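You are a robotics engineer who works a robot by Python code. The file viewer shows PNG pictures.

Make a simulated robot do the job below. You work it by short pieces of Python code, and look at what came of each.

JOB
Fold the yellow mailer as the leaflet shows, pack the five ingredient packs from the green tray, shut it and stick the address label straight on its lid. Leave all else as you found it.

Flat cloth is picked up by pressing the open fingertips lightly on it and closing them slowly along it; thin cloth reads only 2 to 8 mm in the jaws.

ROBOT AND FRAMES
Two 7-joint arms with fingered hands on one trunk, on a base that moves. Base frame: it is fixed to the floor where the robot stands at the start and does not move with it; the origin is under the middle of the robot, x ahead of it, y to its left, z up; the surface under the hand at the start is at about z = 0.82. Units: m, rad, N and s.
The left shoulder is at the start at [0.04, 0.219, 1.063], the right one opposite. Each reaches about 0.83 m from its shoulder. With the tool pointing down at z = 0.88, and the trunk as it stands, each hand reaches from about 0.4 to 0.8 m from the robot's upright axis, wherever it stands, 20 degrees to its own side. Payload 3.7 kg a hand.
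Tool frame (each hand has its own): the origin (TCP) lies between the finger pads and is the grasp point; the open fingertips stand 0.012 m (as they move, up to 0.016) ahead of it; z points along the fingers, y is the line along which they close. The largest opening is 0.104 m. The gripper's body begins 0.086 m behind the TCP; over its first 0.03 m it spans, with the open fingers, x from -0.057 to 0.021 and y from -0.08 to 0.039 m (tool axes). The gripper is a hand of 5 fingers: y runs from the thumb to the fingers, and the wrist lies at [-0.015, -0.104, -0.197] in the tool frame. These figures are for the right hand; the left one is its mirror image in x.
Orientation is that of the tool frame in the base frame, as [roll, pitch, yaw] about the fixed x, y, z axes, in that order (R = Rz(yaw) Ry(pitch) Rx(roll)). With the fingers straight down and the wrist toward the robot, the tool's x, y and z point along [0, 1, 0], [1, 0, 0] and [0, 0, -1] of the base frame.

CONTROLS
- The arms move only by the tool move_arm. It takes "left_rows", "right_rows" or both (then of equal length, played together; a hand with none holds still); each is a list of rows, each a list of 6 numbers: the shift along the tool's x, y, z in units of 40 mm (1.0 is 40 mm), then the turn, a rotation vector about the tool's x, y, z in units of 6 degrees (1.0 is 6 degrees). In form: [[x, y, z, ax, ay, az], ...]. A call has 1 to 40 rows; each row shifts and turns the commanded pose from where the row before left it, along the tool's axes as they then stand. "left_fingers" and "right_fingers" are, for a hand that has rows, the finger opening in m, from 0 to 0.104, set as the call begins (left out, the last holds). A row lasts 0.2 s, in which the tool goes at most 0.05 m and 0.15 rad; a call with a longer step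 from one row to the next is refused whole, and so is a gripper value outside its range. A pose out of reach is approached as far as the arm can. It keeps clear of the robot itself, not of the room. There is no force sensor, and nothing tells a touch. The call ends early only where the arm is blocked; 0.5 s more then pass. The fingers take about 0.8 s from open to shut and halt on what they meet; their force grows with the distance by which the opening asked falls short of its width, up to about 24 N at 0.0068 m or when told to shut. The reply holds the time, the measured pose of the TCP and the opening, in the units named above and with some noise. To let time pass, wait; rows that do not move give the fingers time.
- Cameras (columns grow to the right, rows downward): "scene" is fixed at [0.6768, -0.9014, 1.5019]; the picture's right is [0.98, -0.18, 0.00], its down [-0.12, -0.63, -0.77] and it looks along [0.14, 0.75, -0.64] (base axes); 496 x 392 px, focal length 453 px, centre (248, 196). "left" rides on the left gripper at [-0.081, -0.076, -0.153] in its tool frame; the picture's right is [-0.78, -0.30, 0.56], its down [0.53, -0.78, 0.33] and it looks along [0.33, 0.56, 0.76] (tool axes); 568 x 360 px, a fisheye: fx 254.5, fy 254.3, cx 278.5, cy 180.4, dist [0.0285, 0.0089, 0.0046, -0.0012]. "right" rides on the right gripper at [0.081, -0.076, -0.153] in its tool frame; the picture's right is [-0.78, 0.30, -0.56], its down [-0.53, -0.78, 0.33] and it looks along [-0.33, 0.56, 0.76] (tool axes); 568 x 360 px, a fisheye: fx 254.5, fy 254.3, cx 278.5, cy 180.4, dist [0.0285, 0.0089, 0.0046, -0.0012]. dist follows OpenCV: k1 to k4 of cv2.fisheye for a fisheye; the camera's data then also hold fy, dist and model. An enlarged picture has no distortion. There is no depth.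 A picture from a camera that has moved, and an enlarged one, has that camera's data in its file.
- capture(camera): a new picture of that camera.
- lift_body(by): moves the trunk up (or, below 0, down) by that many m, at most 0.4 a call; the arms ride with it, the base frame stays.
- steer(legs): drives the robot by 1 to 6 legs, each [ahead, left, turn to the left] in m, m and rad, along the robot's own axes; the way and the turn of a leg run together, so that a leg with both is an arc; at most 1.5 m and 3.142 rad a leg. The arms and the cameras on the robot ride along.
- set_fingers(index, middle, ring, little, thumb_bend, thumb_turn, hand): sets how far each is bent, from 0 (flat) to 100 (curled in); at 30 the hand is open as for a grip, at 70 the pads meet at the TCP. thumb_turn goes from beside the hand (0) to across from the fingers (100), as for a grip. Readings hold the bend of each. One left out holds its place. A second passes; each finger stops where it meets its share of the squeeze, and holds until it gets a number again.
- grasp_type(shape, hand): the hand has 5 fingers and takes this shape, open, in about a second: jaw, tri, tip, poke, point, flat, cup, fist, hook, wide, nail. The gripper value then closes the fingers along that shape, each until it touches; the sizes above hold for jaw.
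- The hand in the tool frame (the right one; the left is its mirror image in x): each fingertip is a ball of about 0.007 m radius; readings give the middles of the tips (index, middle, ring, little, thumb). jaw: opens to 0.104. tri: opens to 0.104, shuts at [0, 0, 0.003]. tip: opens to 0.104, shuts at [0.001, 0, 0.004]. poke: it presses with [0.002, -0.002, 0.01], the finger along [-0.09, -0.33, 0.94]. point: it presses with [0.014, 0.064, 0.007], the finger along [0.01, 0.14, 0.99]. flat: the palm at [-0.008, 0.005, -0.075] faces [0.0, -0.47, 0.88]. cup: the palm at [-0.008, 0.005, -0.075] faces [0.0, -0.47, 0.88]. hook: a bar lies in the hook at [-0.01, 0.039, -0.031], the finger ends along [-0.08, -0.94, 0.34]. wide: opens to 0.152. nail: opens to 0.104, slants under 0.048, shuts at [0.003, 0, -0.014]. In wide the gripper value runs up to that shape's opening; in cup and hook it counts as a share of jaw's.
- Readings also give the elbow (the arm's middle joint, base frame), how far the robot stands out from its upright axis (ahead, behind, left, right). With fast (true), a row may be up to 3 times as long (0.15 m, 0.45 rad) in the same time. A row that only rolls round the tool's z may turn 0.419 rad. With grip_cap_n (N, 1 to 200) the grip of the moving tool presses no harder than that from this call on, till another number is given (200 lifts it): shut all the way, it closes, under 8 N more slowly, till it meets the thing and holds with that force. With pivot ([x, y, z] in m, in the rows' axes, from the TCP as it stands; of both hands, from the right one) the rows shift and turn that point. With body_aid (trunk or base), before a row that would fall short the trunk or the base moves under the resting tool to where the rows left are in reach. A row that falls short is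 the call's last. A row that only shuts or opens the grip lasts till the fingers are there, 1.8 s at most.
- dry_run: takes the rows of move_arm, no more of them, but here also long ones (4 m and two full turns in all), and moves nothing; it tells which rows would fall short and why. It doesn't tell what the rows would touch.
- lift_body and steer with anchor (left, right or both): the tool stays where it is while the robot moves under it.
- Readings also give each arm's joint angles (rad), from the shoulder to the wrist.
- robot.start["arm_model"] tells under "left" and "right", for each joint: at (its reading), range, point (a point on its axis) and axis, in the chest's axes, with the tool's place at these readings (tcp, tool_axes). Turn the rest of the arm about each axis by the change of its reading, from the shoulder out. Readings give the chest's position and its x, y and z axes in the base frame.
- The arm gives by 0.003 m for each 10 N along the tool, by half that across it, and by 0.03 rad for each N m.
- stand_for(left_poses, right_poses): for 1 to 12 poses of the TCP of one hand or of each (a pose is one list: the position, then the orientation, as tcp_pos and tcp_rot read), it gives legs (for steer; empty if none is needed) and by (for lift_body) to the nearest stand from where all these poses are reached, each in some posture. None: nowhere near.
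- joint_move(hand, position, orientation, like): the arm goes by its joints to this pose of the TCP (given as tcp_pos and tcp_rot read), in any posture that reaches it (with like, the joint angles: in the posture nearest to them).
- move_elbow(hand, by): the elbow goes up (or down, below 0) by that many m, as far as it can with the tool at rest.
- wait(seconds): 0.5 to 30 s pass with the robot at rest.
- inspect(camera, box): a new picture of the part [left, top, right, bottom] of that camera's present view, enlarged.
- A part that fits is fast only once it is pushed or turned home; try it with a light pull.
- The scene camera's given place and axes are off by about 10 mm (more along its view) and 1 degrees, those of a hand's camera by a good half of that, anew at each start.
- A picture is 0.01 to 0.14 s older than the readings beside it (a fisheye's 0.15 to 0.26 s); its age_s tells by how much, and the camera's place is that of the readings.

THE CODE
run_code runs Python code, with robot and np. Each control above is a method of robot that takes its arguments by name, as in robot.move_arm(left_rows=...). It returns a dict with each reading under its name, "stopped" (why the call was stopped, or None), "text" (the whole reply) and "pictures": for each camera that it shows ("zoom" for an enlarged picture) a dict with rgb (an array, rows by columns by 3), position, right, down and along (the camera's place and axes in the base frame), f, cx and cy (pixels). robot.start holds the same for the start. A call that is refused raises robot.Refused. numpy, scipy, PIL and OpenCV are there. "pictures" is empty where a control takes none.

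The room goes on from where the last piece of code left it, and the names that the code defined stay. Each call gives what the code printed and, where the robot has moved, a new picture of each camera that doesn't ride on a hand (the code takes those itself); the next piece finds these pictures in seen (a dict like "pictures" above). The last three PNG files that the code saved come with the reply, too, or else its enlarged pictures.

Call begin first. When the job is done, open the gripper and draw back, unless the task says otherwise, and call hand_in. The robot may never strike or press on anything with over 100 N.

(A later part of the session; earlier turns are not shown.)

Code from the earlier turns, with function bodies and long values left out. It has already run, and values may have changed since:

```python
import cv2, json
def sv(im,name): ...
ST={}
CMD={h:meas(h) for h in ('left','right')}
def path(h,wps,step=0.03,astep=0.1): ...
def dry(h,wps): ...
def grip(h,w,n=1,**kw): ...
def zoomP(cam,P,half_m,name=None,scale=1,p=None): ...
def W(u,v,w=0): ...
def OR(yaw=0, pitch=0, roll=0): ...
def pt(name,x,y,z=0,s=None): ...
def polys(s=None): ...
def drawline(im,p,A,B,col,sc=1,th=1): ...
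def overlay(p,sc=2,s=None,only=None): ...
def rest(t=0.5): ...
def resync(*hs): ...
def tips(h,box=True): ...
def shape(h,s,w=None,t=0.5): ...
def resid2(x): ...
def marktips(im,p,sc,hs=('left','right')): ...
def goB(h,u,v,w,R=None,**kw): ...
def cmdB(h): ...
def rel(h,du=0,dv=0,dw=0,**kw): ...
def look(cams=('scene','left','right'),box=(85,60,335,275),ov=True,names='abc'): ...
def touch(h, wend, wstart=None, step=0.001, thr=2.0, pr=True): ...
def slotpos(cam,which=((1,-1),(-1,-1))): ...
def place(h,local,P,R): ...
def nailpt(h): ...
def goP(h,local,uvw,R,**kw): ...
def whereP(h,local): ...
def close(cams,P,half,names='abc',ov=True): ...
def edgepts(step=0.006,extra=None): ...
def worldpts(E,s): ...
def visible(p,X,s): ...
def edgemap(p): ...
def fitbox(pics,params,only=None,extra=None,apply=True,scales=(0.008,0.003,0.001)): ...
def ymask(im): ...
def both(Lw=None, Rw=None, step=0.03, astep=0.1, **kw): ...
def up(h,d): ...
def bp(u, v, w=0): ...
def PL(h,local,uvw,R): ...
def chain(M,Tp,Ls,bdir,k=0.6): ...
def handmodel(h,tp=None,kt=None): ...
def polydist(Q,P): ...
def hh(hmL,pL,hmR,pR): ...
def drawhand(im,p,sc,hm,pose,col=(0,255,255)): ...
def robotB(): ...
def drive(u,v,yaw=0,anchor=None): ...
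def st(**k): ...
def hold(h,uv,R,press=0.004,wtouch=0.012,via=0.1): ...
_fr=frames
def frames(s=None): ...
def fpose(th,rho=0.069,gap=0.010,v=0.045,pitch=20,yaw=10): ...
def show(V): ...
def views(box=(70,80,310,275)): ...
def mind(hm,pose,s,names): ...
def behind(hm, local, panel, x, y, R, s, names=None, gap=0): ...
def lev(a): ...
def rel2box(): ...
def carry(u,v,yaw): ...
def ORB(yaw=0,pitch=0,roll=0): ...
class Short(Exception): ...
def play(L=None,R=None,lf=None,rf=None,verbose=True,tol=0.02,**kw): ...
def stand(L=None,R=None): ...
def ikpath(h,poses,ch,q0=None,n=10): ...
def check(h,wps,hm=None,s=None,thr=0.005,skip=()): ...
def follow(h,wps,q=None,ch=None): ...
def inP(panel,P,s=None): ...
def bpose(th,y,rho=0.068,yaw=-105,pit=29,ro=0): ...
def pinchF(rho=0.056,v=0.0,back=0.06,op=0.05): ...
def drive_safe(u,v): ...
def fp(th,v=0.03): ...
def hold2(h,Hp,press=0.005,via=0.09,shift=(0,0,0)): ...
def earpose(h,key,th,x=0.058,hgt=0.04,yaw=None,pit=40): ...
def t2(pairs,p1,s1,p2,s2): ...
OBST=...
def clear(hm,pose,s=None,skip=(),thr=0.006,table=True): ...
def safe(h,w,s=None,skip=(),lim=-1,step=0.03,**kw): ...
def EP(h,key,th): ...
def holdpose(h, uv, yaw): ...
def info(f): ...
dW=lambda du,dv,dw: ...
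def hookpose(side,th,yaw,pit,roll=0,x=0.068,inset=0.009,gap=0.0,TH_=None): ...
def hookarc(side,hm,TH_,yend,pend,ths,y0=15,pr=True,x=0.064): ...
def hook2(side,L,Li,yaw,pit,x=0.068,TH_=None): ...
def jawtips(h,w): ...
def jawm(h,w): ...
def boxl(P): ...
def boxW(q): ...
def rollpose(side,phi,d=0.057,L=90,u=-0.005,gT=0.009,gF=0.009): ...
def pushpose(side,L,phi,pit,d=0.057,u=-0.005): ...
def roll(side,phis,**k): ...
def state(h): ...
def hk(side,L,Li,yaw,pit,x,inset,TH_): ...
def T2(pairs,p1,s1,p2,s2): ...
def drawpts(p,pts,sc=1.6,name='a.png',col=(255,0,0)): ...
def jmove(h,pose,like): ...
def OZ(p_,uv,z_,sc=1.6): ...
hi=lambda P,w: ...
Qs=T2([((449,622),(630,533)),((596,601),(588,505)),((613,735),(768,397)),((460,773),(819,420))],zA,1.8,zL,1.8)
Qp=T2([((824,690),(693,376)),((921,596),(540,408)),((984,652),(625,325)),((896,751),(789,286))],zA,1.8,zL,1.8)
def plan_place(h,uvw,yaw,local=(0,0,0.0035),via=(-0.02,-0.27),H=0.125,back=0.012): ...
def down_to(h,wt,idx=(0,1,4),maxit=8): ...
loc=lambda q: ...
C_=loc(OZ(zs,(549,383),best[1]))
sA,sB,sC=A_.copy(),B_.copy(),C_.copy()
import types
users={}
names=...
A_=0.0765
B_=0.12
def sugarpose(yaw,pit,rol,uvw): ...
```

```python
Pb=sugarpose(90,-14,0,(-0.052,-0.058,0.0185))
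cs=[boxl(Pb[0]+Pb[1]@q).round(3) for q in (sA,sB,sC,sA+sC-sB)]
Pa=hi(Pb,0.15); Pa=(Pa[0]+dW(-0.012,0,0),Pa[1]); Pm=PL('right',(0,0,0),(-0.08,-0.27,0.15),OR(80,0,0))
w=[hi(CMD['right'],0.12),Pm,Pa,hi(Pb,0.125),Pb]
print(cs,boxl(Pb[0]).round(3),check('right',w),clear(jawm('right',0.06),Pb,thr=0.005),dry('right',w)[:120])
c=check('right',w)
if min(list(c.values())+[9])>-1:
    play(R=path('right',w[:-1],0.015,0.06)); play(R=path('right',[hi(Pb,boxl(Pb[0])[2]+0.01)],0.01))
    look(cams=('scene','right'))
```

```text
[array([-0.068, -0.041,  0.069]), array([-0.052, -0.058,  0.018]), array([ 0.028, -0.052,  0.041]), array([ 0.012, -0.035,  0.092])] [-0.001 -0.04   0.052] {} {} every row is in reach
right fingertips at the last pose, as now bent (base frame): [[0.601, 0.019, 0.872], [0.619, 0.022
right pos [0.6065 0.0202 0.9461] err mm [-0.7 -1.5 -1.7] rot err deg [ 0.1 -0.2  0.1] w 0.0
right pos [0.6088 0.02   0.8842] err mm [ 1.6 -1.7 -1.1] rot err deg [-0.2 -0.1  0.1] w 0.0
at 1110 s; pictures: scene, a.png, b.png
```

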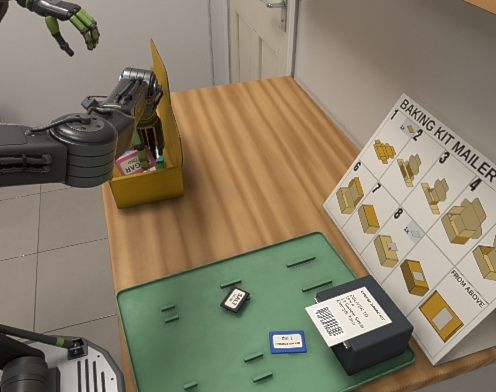

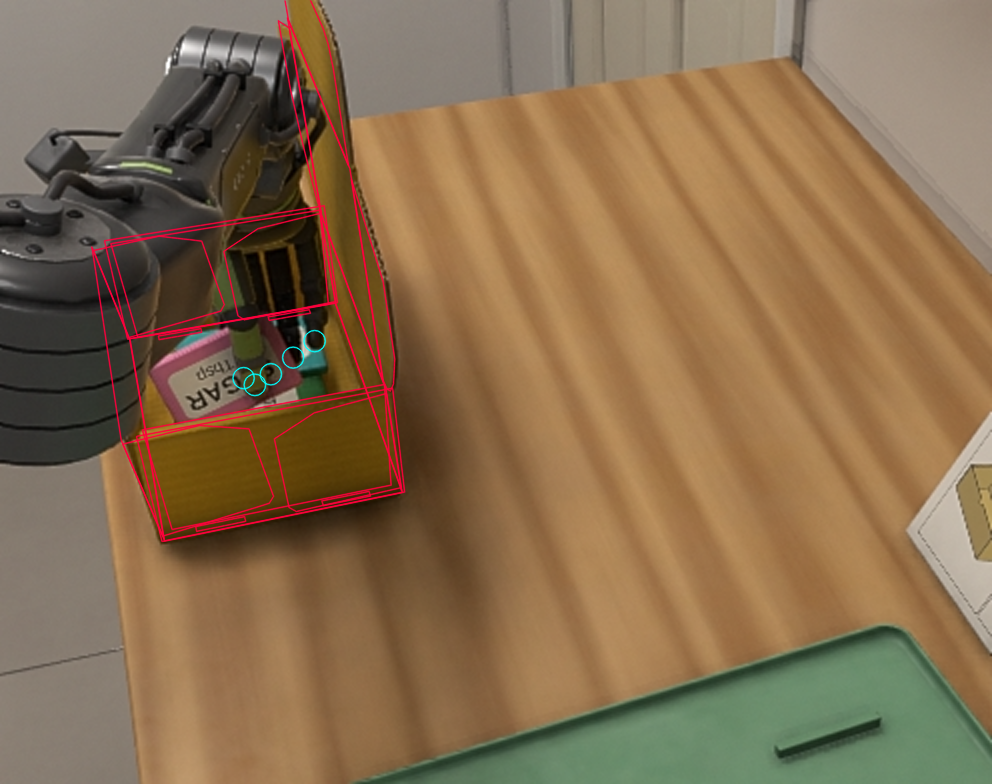

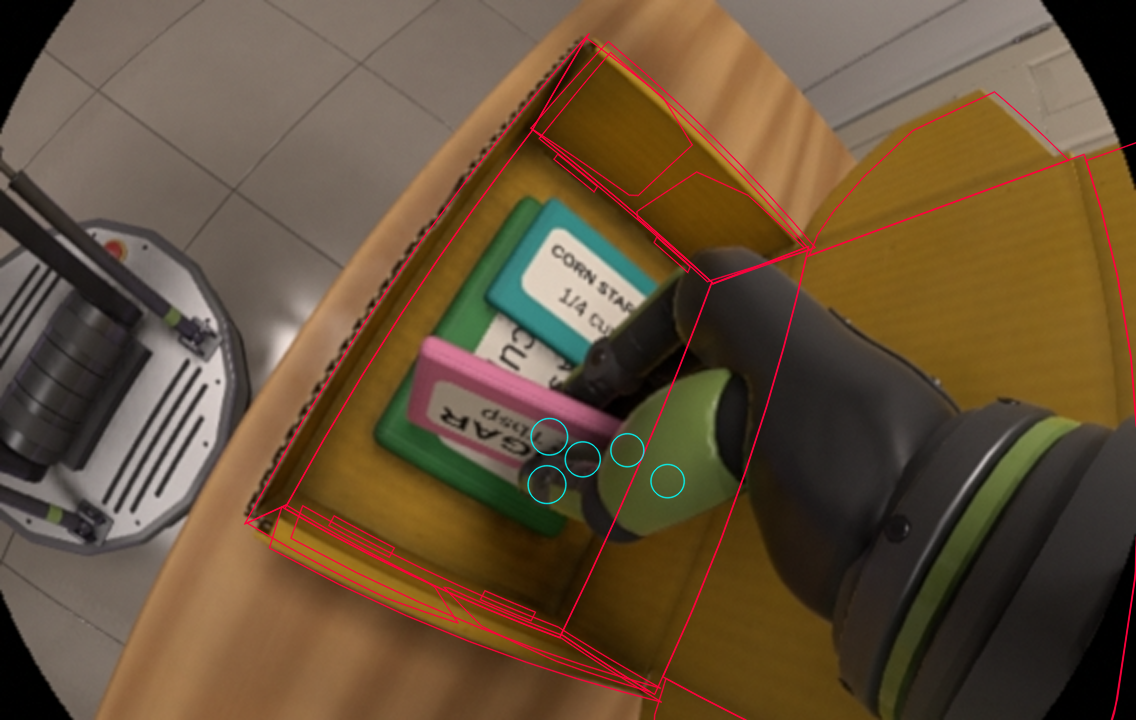

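```python
play(R=path('right',[Pb],0.004))
grip('right',0.0,2,grip_cap_n=3)
rel('right',dw=-0.011,step=0.003)
grip('right',0.02,2); rest(0.5)
grip('right',0.05,2); rest(0.5)
look(cams=('right',),names='a')
rel('right',dw=0.03,dv=0.012,step=0.005)
play(R=path('right',[hi(CMD['right'],0.125),Pa],0.012))
look(cams=('right',),names='b')
```

```text
right pos [0.6082 0.019  0.8757] err mm [ 1.  -2.7  0.4] rot err deg [-0.2 -0.1  0.1] w 0.0
right pos [0.6068 0.0203 0.8653] err mm [-0.4 -1.4  1. ] rot err deg [-0.2 -0.1  0.1] w 0.0
right pos [0.606  0.0323 0.8947] err mm [ 0.1 -1.4  0.4] rot err deg [-0.2 -0.1  0.1] w 0.0496
right pos [0.5951 0.0186 0.9726] err mm [-0.2 -1.8 -0.2] rot err deg [-0.1 -0.2  0. ] w 0.0496
at 1120 s; pictures: scene, a.png, b.png
```

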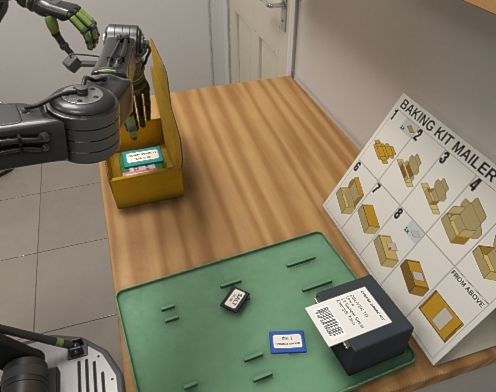

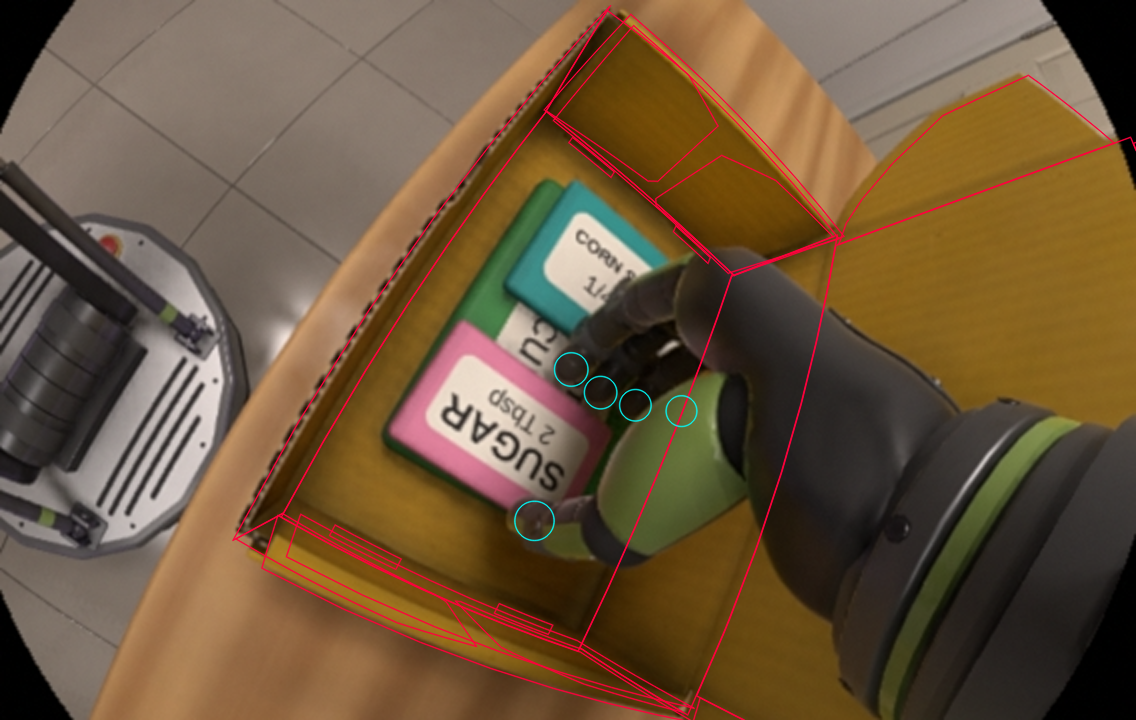

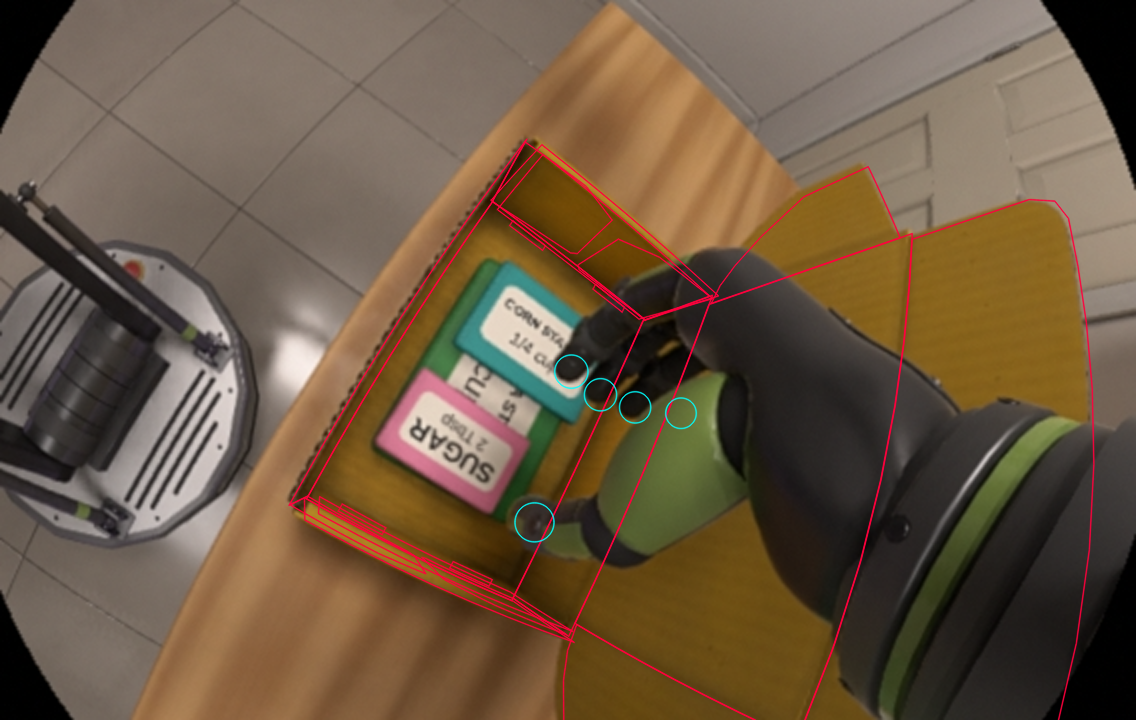

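```python
safe('right',[PL('right',(0,0,0),(-0.08,-0.27,0.15),OR(70,0,0)),PL('right',(0,0,0),(-0.02,-0.38,0.12),OR(10,0,0))],step=0.02)
shape('right','nail',0.046,1.0)
NT=np.array(ST['right_fingertips']); print(NT,ST['right_grip_width'])
mN=(NT[0]+NT[4])/2; dN=NT[0]-NT[4]; aN=np.degrees(np.arctan2(dN[0],dN[1])); print(mN,aN)
for yaw in [-48,42]:
    Rg=OR(yaw-aN,0,0); print(yaw,dry('right',[PL('right',mN,(0.0495,-0.425,0.04),Rg),PL('right',mN,(0.0495,-0.425,0.008),Rg)])[:150])
Rg=OR(-48-aN,0,0)
safe('right',[PL('right',mN,(0.0495,-0.425,0.04),Rg)],step=0.02); rest(0.5)
print(tips('right')[[0,4]])
z=zoomP('right',W(0.0495,-0.425,0.02),0.06); drawpts(z,Qs,name='a.png')
zL=zoomP('left',W(0.0495,-0.425,0.025),0.06); drawpts(zL,Qs,name='b.png')
```

```text
right pos [ 0.6831 -0.3441  0.944 ] err mm [ 0.3 -1.   1.2] rot err deg [-0.1 -0.1  0.5] w 0.0496
[[ 0.001   0.03   -0.0139]
 [-0.0085 -0.0028 -0.0472]
 [-0.0245 -0.0062 -0.0545]
 [-0.0369 -0.0082 -0.0623]
 [ 0.0013 -0.0315 -0.0141]] 0.0458
[ 0.0011 -0.0008 -0.014 ] -0.2794893905447435
-48 every row is in reach
right fingertips at the last pose, as now bent (base frame): [[0.782, -0.402, 0.833], [0.75, -0.387, 0.866], [0.737, -0.397, 0.8
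42 every row is in reach
right fingertips at the last pose, as now bent (base frame): [[0.779, -0.358, 0.833], [0.765, -0.39, 0.866], [0.774, -0.403, 0.8
right pos [ 0.7592 -0.383   0.8507] err mm [ 2.6 -1.5  1.9] rot err deg [-0.1 -0.   0.3] w 0.0458
[[ 0.0731 -0.4486  0.0416]
 [ 0.0316 -0.4032  0.0417]]
at 1132 s; pictures: scene, a.png, b.png
```

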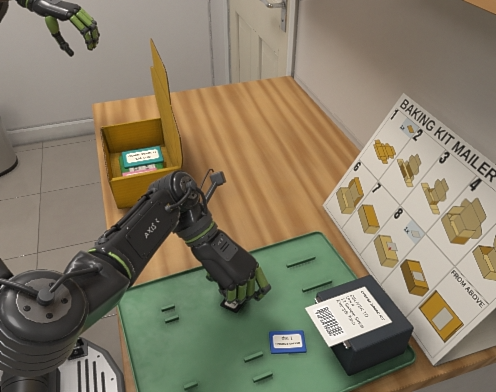

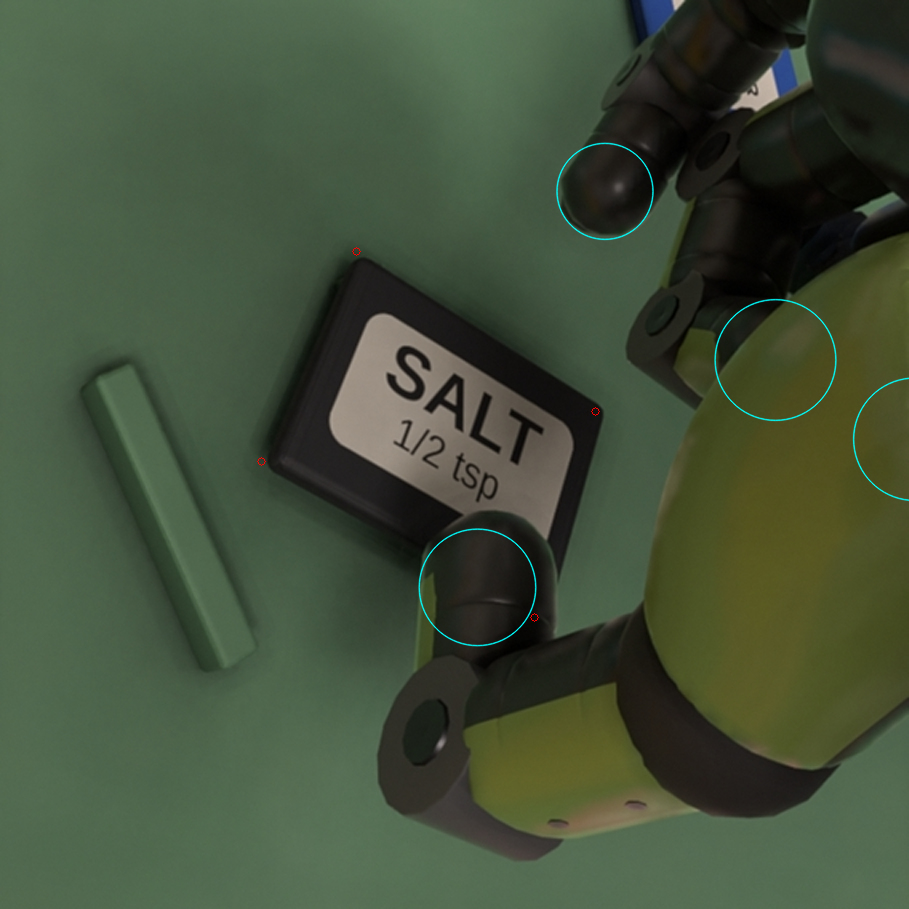

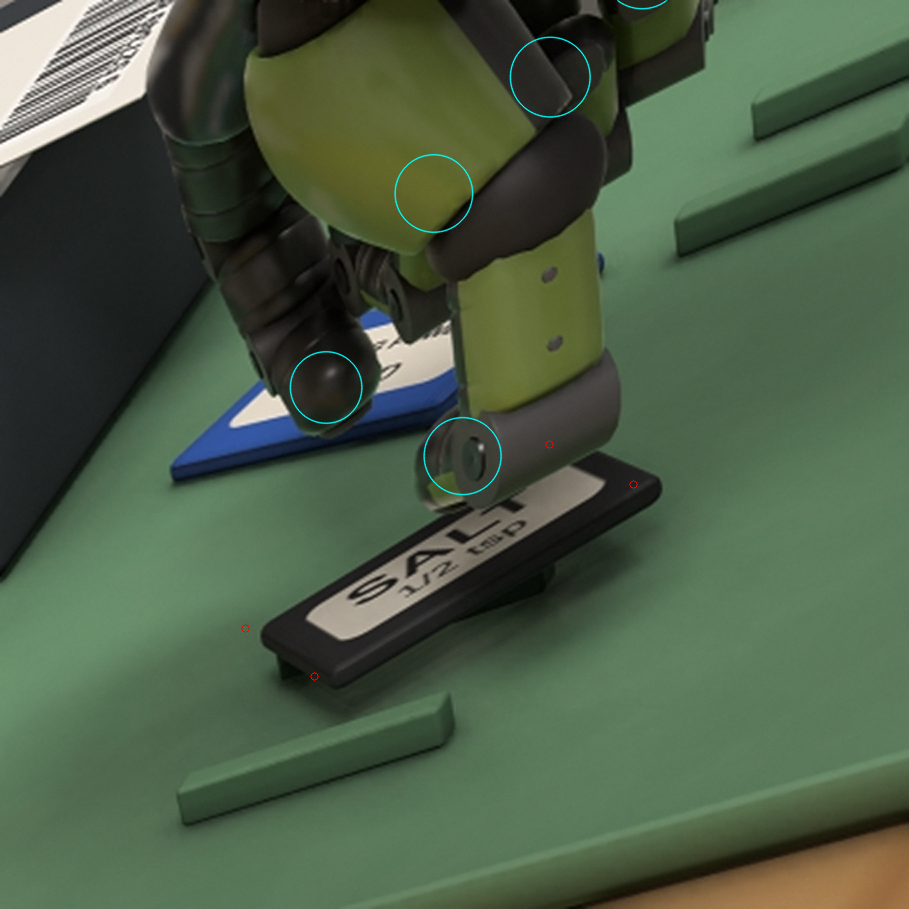

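```python
cS=(OZ(z,(361,258),0.014)+OZ(z,(603,412),0.014))/2*0.5+(OZ(z,(268,466),0.014)+OZ(z,(603,412),0.014))/2*0
c1=(OZ(z,(268,466),0.0135)+OZ(z,(603,412),0.0135))/2; print(c1)
t=tips('right'); off=c1[:2]-(t[0,:2]+t[4,:2])/2; print(off)
rel('right',du=off[0],dv=off[1],dw=-0.024,step=0.006)
down_to('right',0.0105,idx=(0,4))
grip('right',0.0,3,grip_cap_n=5); rest(0.7); print(ST['right_grip_width']); print(tips('right')[[0,4]])
rel('right',dw=0.025,step=0.006); rest(0.7); print(ST['right_grip_width']); print(tips('right')[[0,4]])
z=zoomP('right',W(0.0495,-0.425,0.03),0.06); drawpts(z,Qs,name='a.png')
zL=zoomP('left',W(0.0495,-0.425,0.03),0.06); drawpts(zL,Qs,name='b.png')
```

```text
[ 0.0485 -0.4271  0.0135]
[-0.0038 -0.0012]
right pos [ 0.7551 -0.3848  0.8275] err mm [ 2.1 -1.7  2.7] rot err deg [-0.1  0.   0.4] w 0.0458
down [0.0102 0.0435 0.0508 0.0587 0.0103] [ 2.7 -1.3  2.3]
0.0312
[[ 0.0645 -0.445   0.0109]
 [ 0.0322 -0.4103  0.0119]]
right pos [ 0.7563 -0.3844  0.8448] err mm [ 3.3 -1.3  3. ] rot err deg [-0.1  0.   0.4] w 0.0312
0.0312
[[ 0.065  -0.4452  0.0363]
 [ 0.034  -0.4107  0.0366]]
at 1141 s; pictures: scene, a.png, b.png
```

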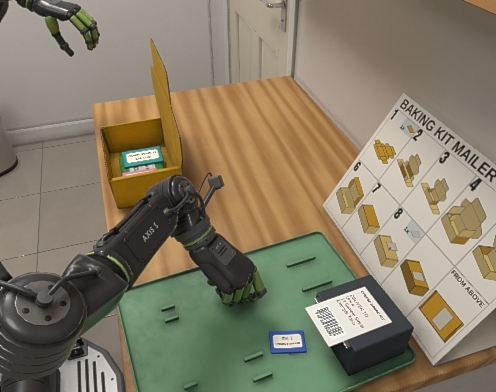

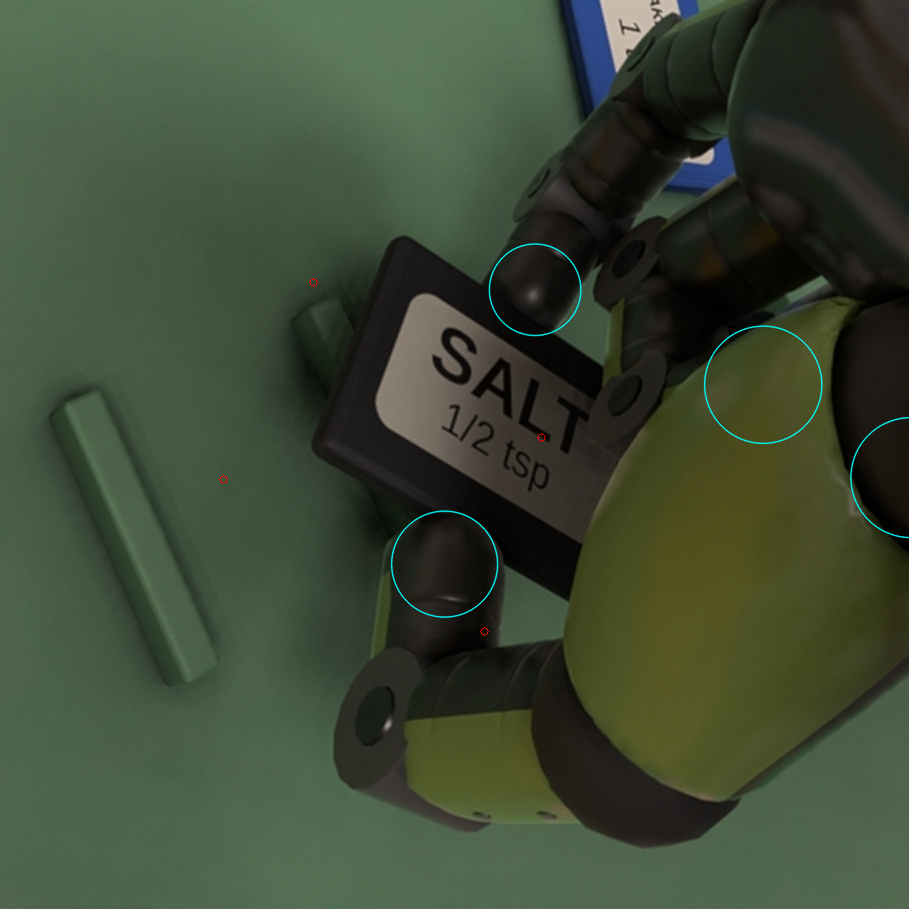

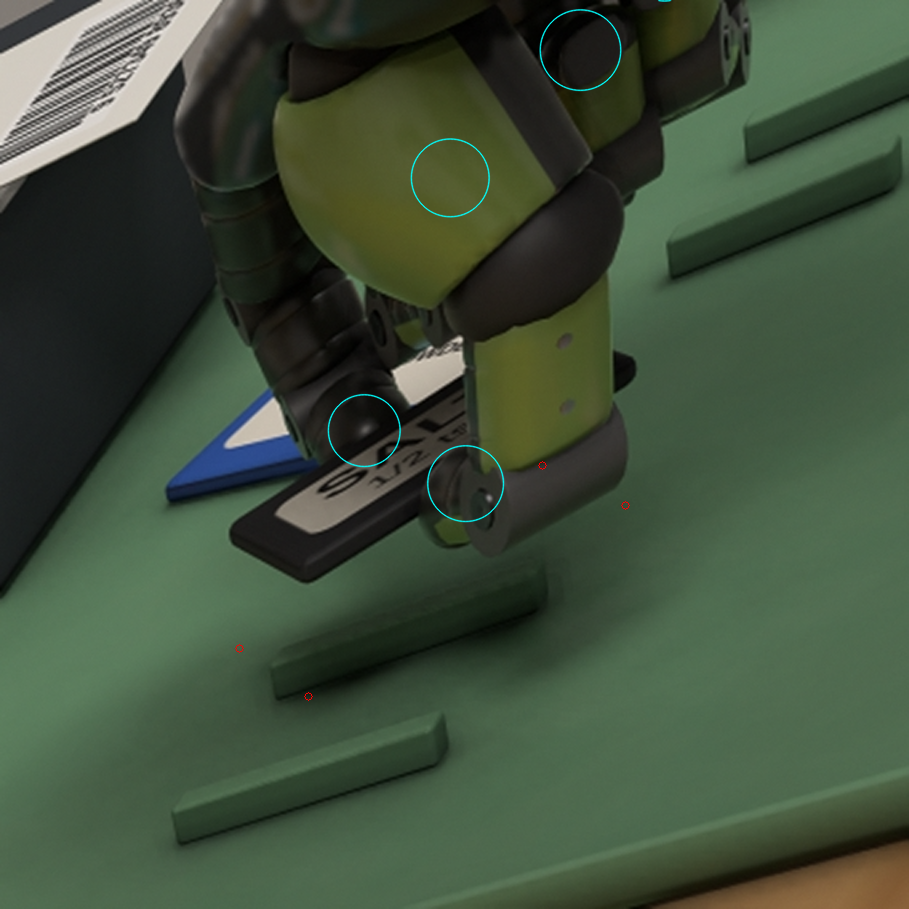

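```python
w=[hi(CMD['right'],0.06),PL('right',(0,0,0),(-0.03,-0.35,0.10),OR(20,0,0))]+plan_place('right',(-0.01,-0.042,0.033),85,local=mN,H=0.115)
print(check('right',w),dry('right',w)[:100])
play(R=path('right',w[:-1],0.012,0.06)); print(ST['right_grip_width'])
play(R=path('right',w[-1:],0.008)); print(tips('right')[[0,4]])
grip('right',0.047,3); rest(0.7)
play(R=path('right',[hi(CMD['right'],0.05),w[-2],w[-3]],0.01))
look(cams=('right',))
```

```text
{} every row is in reach
right fingertips at the last pose, as now bent (base frame): [[0.598, 0.04, 0.
right pos [0.5973 0.0179 0.922 ] err mm [-2.2 -1.6 -0.8] rot err deg [-0.6  0.3  0.1] w 0.0064
0.0064
right pos [0.6013 0.0166 0.8416] err mm [ 1.8 -2.9 -0.2] rot err deg [-0.6  0.2 -0. ] w 0.0003
[[-0.065  -0.0098  0.0328]
 [-0.0646 -0.021   0.034 ]]
right pos [0.5885 0.0162 0.9383] err mm [ 0.9 -1.8  0.5] rot err deg [-0.5  0.1  0. ] w 0.047
at 1162 s; pictures: scene, a.png
```

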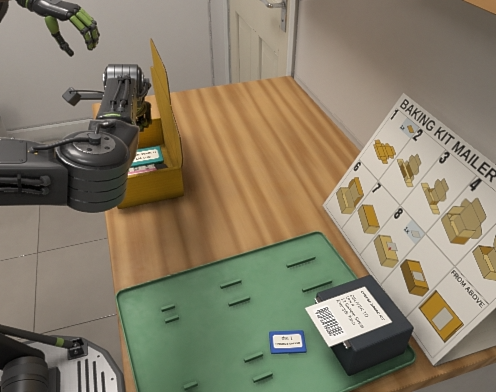

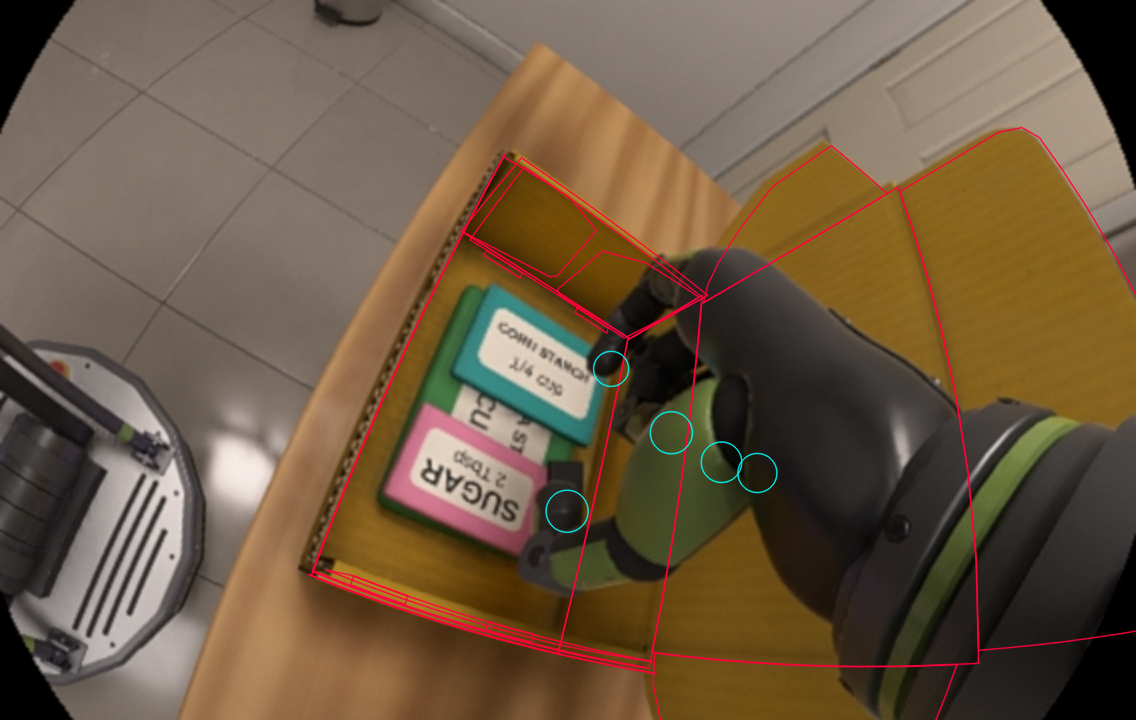

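```python
safe('right',[PL('right',(0,0,0),(-0.075,-0.10,0.15),OR(60,-5,0))],step=0.02)
z=zoomP('right',boxW((0,0,0.02)),0.13); sv(cv2.resize(z['rgb'],None,fx=1.8,fy=1.8,interpolation=cv2.INTER_CUBIC),'a.png')
zL=zoomP('left',boxW((0,0,0.02)),0.13); sv(cv2.resize(zL['rgb'],None,fx=1.8,fy=1.8,interpolation=cv2.INTER_CUBIC),'b.png')
```

```text
right pos [ 0.5981 -0.0713  0.9739] err mm [ 1.1 -0.4  1.1] rot err deg [-0.4  0.1 -0. ] w 0.047
at 1163 s; pictures: scene, a.png, b.png
```

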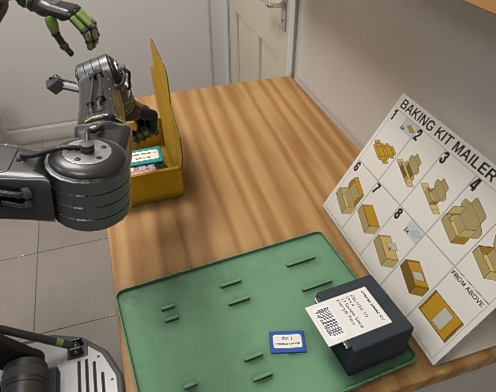

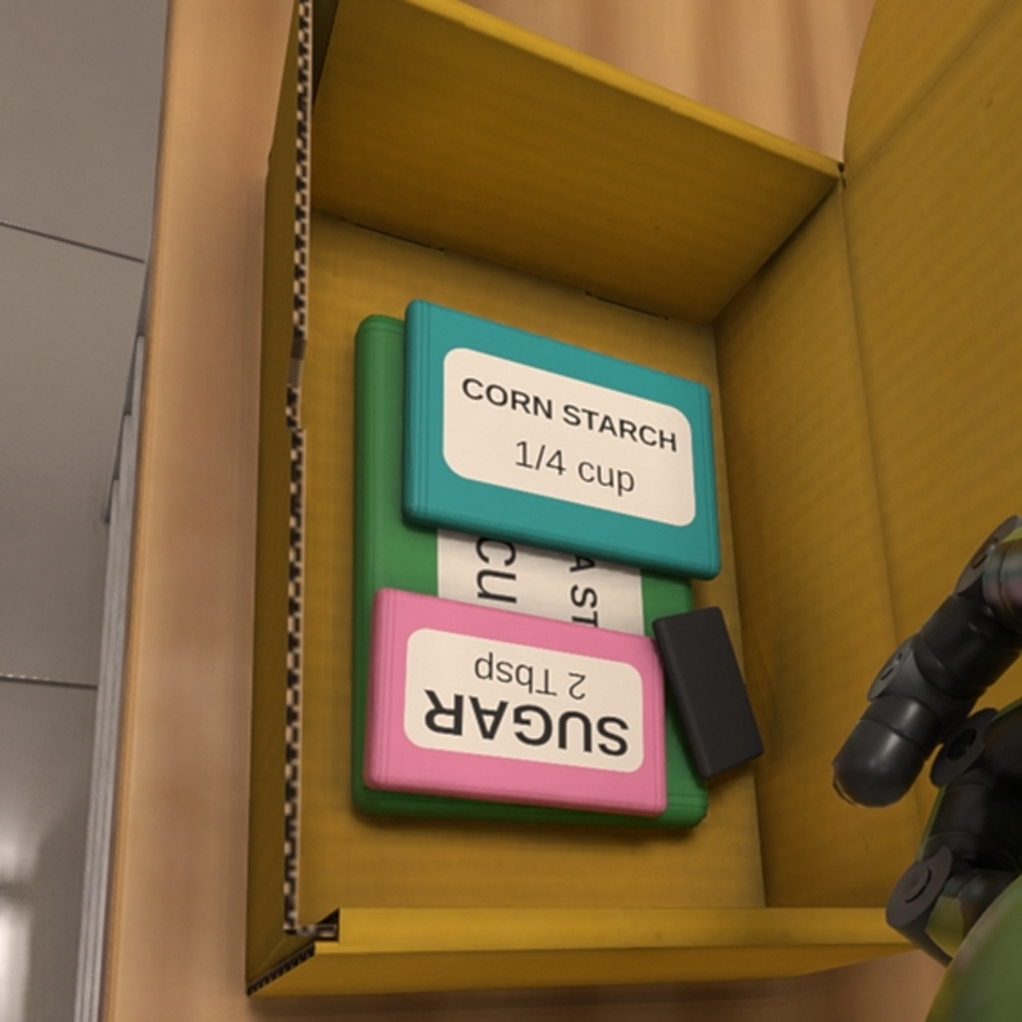

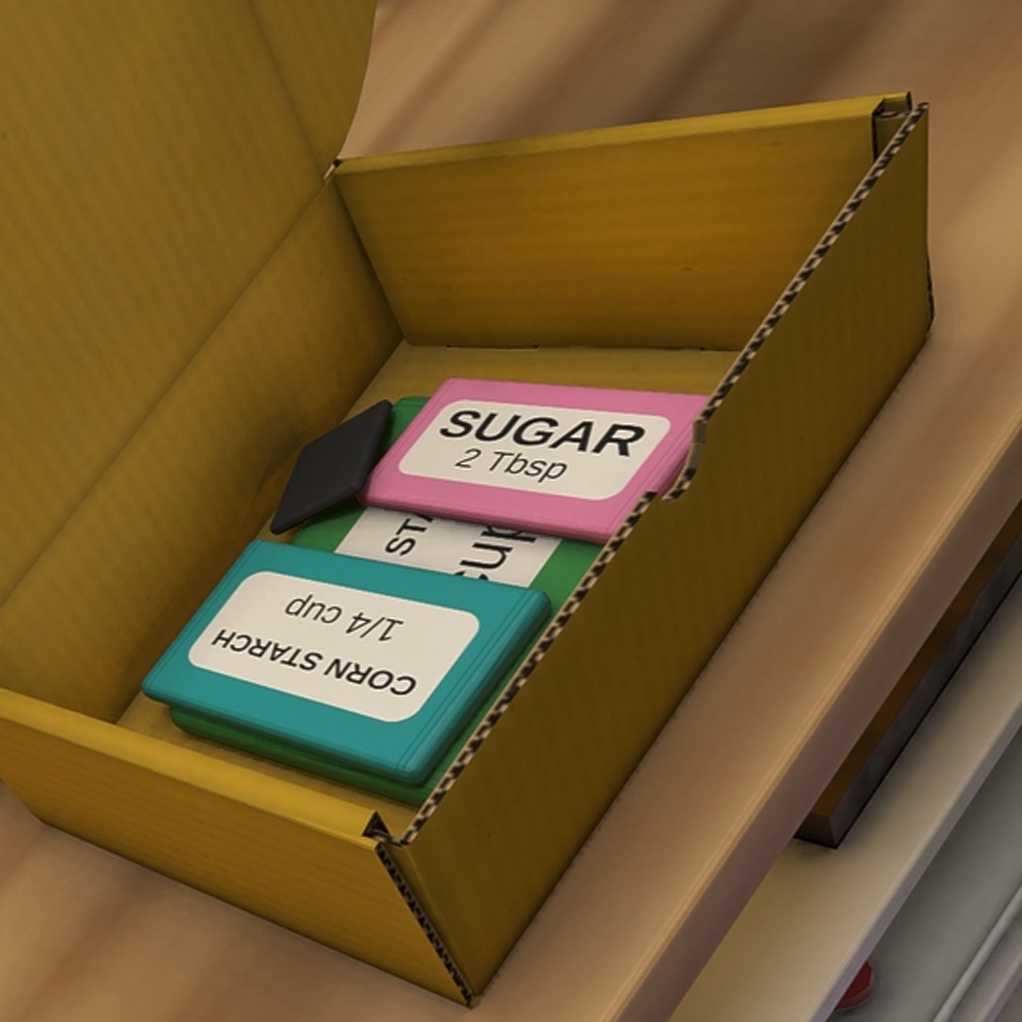

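```python
OBST['holder']=((0.166,-0.635,-0.01),(0.30,-0.498,0.079))
OBST['label']=((0.135,-0.608,0.073),(0.26,-0.519,0.082))
hmN=handmodel('right')
ax=np.array([np.cos(np.radians(-15.5)),np.sin(np.radians(-15.5))])
cP=np.array([0.107,-0.534])
for rol in [0,-10,-15,-20,-25]:
    for off in [0,-0.008]:
        c=cP+off*ax
        Pg=PL('right',mN,(c[0],c[1],0.009),OR(74.5,0,rol))
        Pa=(Pg[0]-Pg[1][:,2]*0.06,Pg[1])
        print(rol,off,{k:v for k,v in clear(hmN,Pg,thr=0.015).items() if 'lab' in k or 'hold' in k},{k:v for k,v in clear(hmN,Pa,thr=0.015).items() if 'lab' in k or 'hold' in k},dry('right',[PL('right',(0,0,0),(-0.0,-0.4,0.15),OR(60,0,0)),Pa,Pg])[:110].split('\n')[0])
```

```text
0 0 {'ring1-holder': 13.8, 'palm-holder': 0.0, 'little2-holder': 8.1, 'little1-holder': 1.4, 'middle1-label': 7.1, 'palm-label': -11.9, 'little3-label': 9.1, 'little1-label': -8.5, 'ring1-label': -3.7} {'middle1-label': 8.0, 'middle2-label': 5.5, 'ring3-label': 6.9, 'little2-label': 9.7, 'ring2-label': -2.3, 'middle3-label': 12.0, 'little1-label': 9.0, 'little3-label': 14.9, 'ring1-label': -3.0} right hand would fall short: row 3 (row 3: joint 4 at its end (1 is at the shoulder); short by 0.04 m and 0.0 
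0 -0.008 {'palm-holder': 7.7, 'little1-holder': 9.2, 'middle1-label': 13.4, 'palm-label': -11.0, 'little3-label': 9.3, 'little1-label': -8.5, 'ring1-label': -1.6} {'middle1-label': 14.7, 'middle2-label': 13.4, 'ring3-label': 10.7, 'little2-label': 9.7, 'ring2-label': -1.2, 'little1-label': 9.0, 'little3-label': 14.9, 'ring1-label': -1.9} right hand would fall short: row 3 (row 3: the arm is stretched; short by 0.015 m and 0.0 rad; the last pose i
-10 0 {'palm-holder': 12.9, 'little2-holder': 13.8, 'little1-holder': 13.1, 'ring1-label': -1.1, 'palm-label': -8.2, 'little3-label': 3.9, 'little1-label': -8.5} {'ring1-label': 4.7, 'little1-label': 14.5, 'ring2-label': 5.4} every row is in reach
-10 -0.008 {'ring1-label': 4.8, 'palm-label': -8.2, 'little3-label': 8.1, 'little1-label': -8.5} {'ring1-label': 11.3, 'ring2-label': 12.0} every row is in reach
-15 0 {'little2-label': 13.6, 'palm-label': -5.7, 'little1-label': -8.5, 'little3-label': 4.3, 'ring1-label': 2.4} {'ring1-label': 11.0, 'ring2-label': 11.7} every row is in reach
-15 -0.008 {'ring1-label': 9.4, 'palm-label': -2.7, 'little3-label': 10.5, 'little1-label': -4.8} {} every row is in reach
-20 0 {'little2-label': 12.5, 'palm-label': -1.9, 'little1-label': -6.9, 'little3-label': 7.1, 'ring1-label': 6.5} {} every row is in reach
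-20 -0.008 {'little2-label': 14.5, 'palm-label': 4.0, 'little1-label': 0.1, 'little3-label': 14.2, 'ring1-label': 13.8} {} every row is in reach
-25 0 {'little2-label': 11.5, 'palm-label': 3.9, 'little1-label': -2.4, 'little3-label': 10.9, 'ring1-label': 10.9} {} every row is in reach
-25 -0.008 {'palm-label': 10.7, 'little2-label': 13.6, 'little1-label': 4.9} {} every row is in reach
at 1163 s; pictures: scene
```

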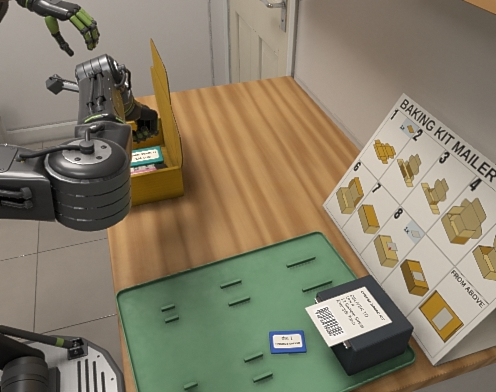

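```python
c=cP-0.013*ax
Rg=OR(74.5,0,-33)
Pg=PL('right',mN,(c[0],c[1],0.009),Rg)
Pa=(Pg[0]+dW(-0.01,0,0.025),Rg)
print({k:v for k,v in clear(hmN,Pg,thr=0.02).items() if 'tray' not in k and 'table' not in k})
grip('right',0.048,2)
safe('right',[PL('right',(0,0,0),(-0.07,-0.3,0.15),OR(60,0,0)),PL('right',(0,0,0),(0.0,-0.48,0.10),OR(70,0,-25)),(Pg[0]+dW(-0.04,0,0.05),Rg),Pa],step=0.02); rest(0.5)
print(tips('right')[[0,4]],ST['right_grip_width'])
z=zoomP('right',W(0.105,-0.534,0.015),0.06); drawpts(z,Qp,name='a.png')
zL=zoomP('left',W(0.105,-0.534,0.04),0.08); drawpts(zL,Qp,name='b.png')
```

```text
{'little2-label': 18.1, 'little1-label': 16.4}
right pos [ 0.8155 -0.4837  0.8462] err mm [ 3.6 -2.   0.5] rot err deg [-0.3 -0.1  0.2] w 0.0476
[[ 0.0962 -0.5027  0.0349]
 [ 0.0802 -0.5617  0.035 ]] 0.0476
at 1171 s; pictures: scene, a.png, b.png
```

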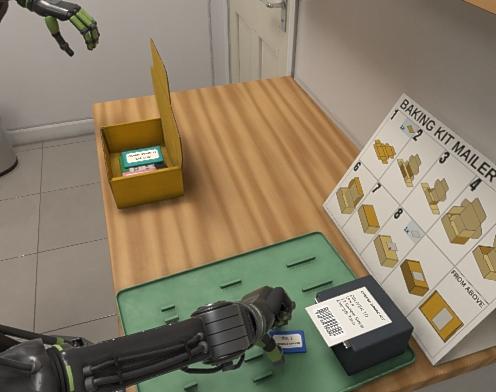

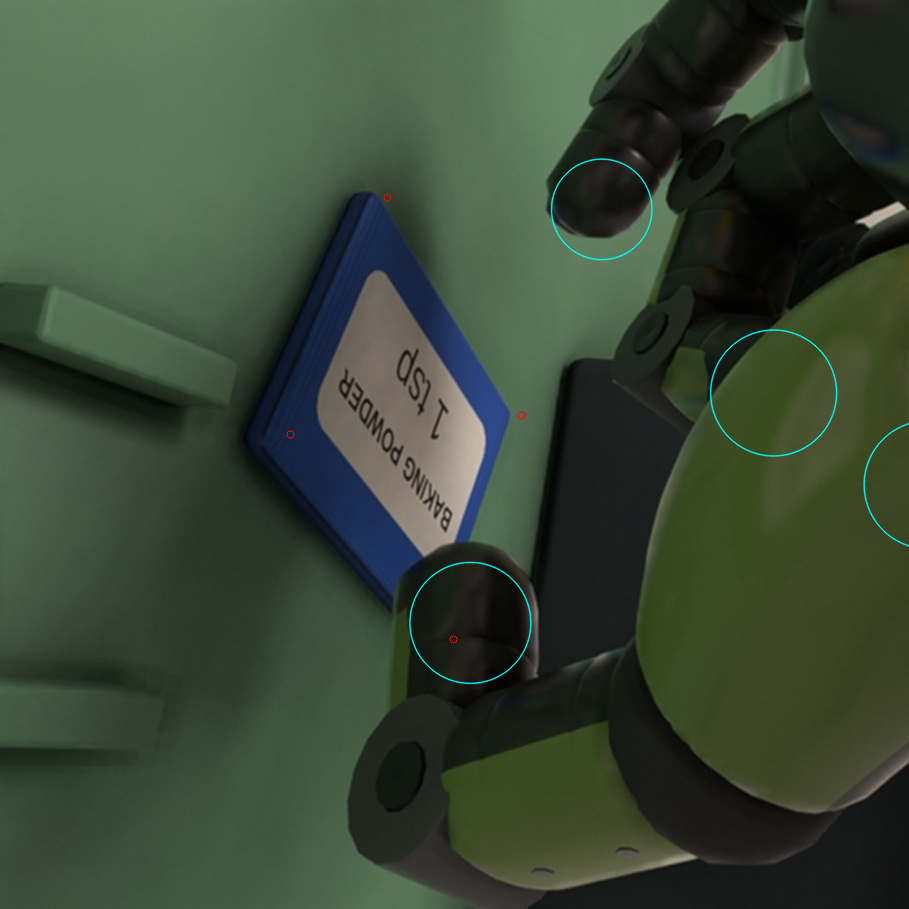

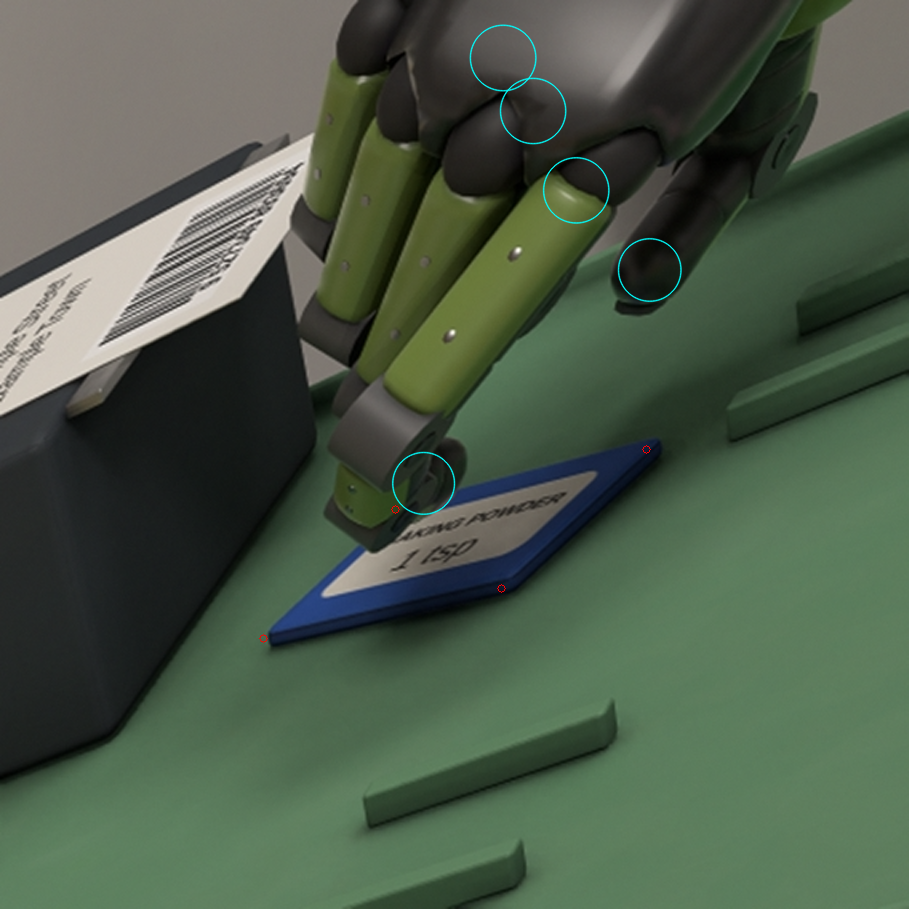

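```python
Q=T2([((372,196),(514,582)),((258,440),(659,441)),((509,413),(270,634))],z,1.6,zL,1.6)
c=(Q[0]+Q[1])[:2]/2+0.016*ax
t=tips('right'); off=c-(t[0,:2]+t[4,:2])/2; print(c,off)
rel('right',du=off[0],dv=off[1],dw=-0.018,step=0.006)
down_to('right',0.0088,idx=(0,4),maxit=4)
grip('right',0.0,3,grip_cap_n=4); rest(0.7); print(ST['right_grip_width']); print(tips('right')[[0,4]])
rel('right',du=0.004,dv=0.025,step=0.005); print(ST['right_grip_width']); print(tips('right')[[0,4]])
z=zoomP('right',W(0.105,-0.51,0.015),0.06); drawpts(z,Q,name='a.png')
zL=zoomP('left',W(0.105,-0.51,0.03),0.07); drawpts(zL,Q,name='b.png')
```

```text
[ 0.0846 -0.5065  0.0052] [0.3 0.3]
   [ 0.0737 -0.5451  0.0056] [1.2 1.2]
   [ 0.1407 -0.5219  0.0062] [0.6 0.6]
[ 0.0946 -0.5301] [0.0064 0.0021]
right pos [ 0.8215 -0.4797  0.8282] err mm [ 3.5 -0.8  0.5] rot err deg [-0.3 -0.1  0.2] w 0.0476
down [0.01   0.0426 0.0585 0.0701 0.0106] [ 3.2 -1.8  4.5]
0.0377
[[ 0.1029 -0.5038  0.01  ]
 [ 0.0882 -0.5535  0.0099]]
right pos [ 0.8231 -0.456   0.8211] err mm [ 3.9 -2.4  4. ] rot err deg [-0.3 -0.   0.1] w 0.0367
0.0367
[[ 0.105  -0.4808  0.0083]
 [ 0.0922 -0.532   0.0101]]
at 1180 s; pictures: scene, a.png, b.png
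```

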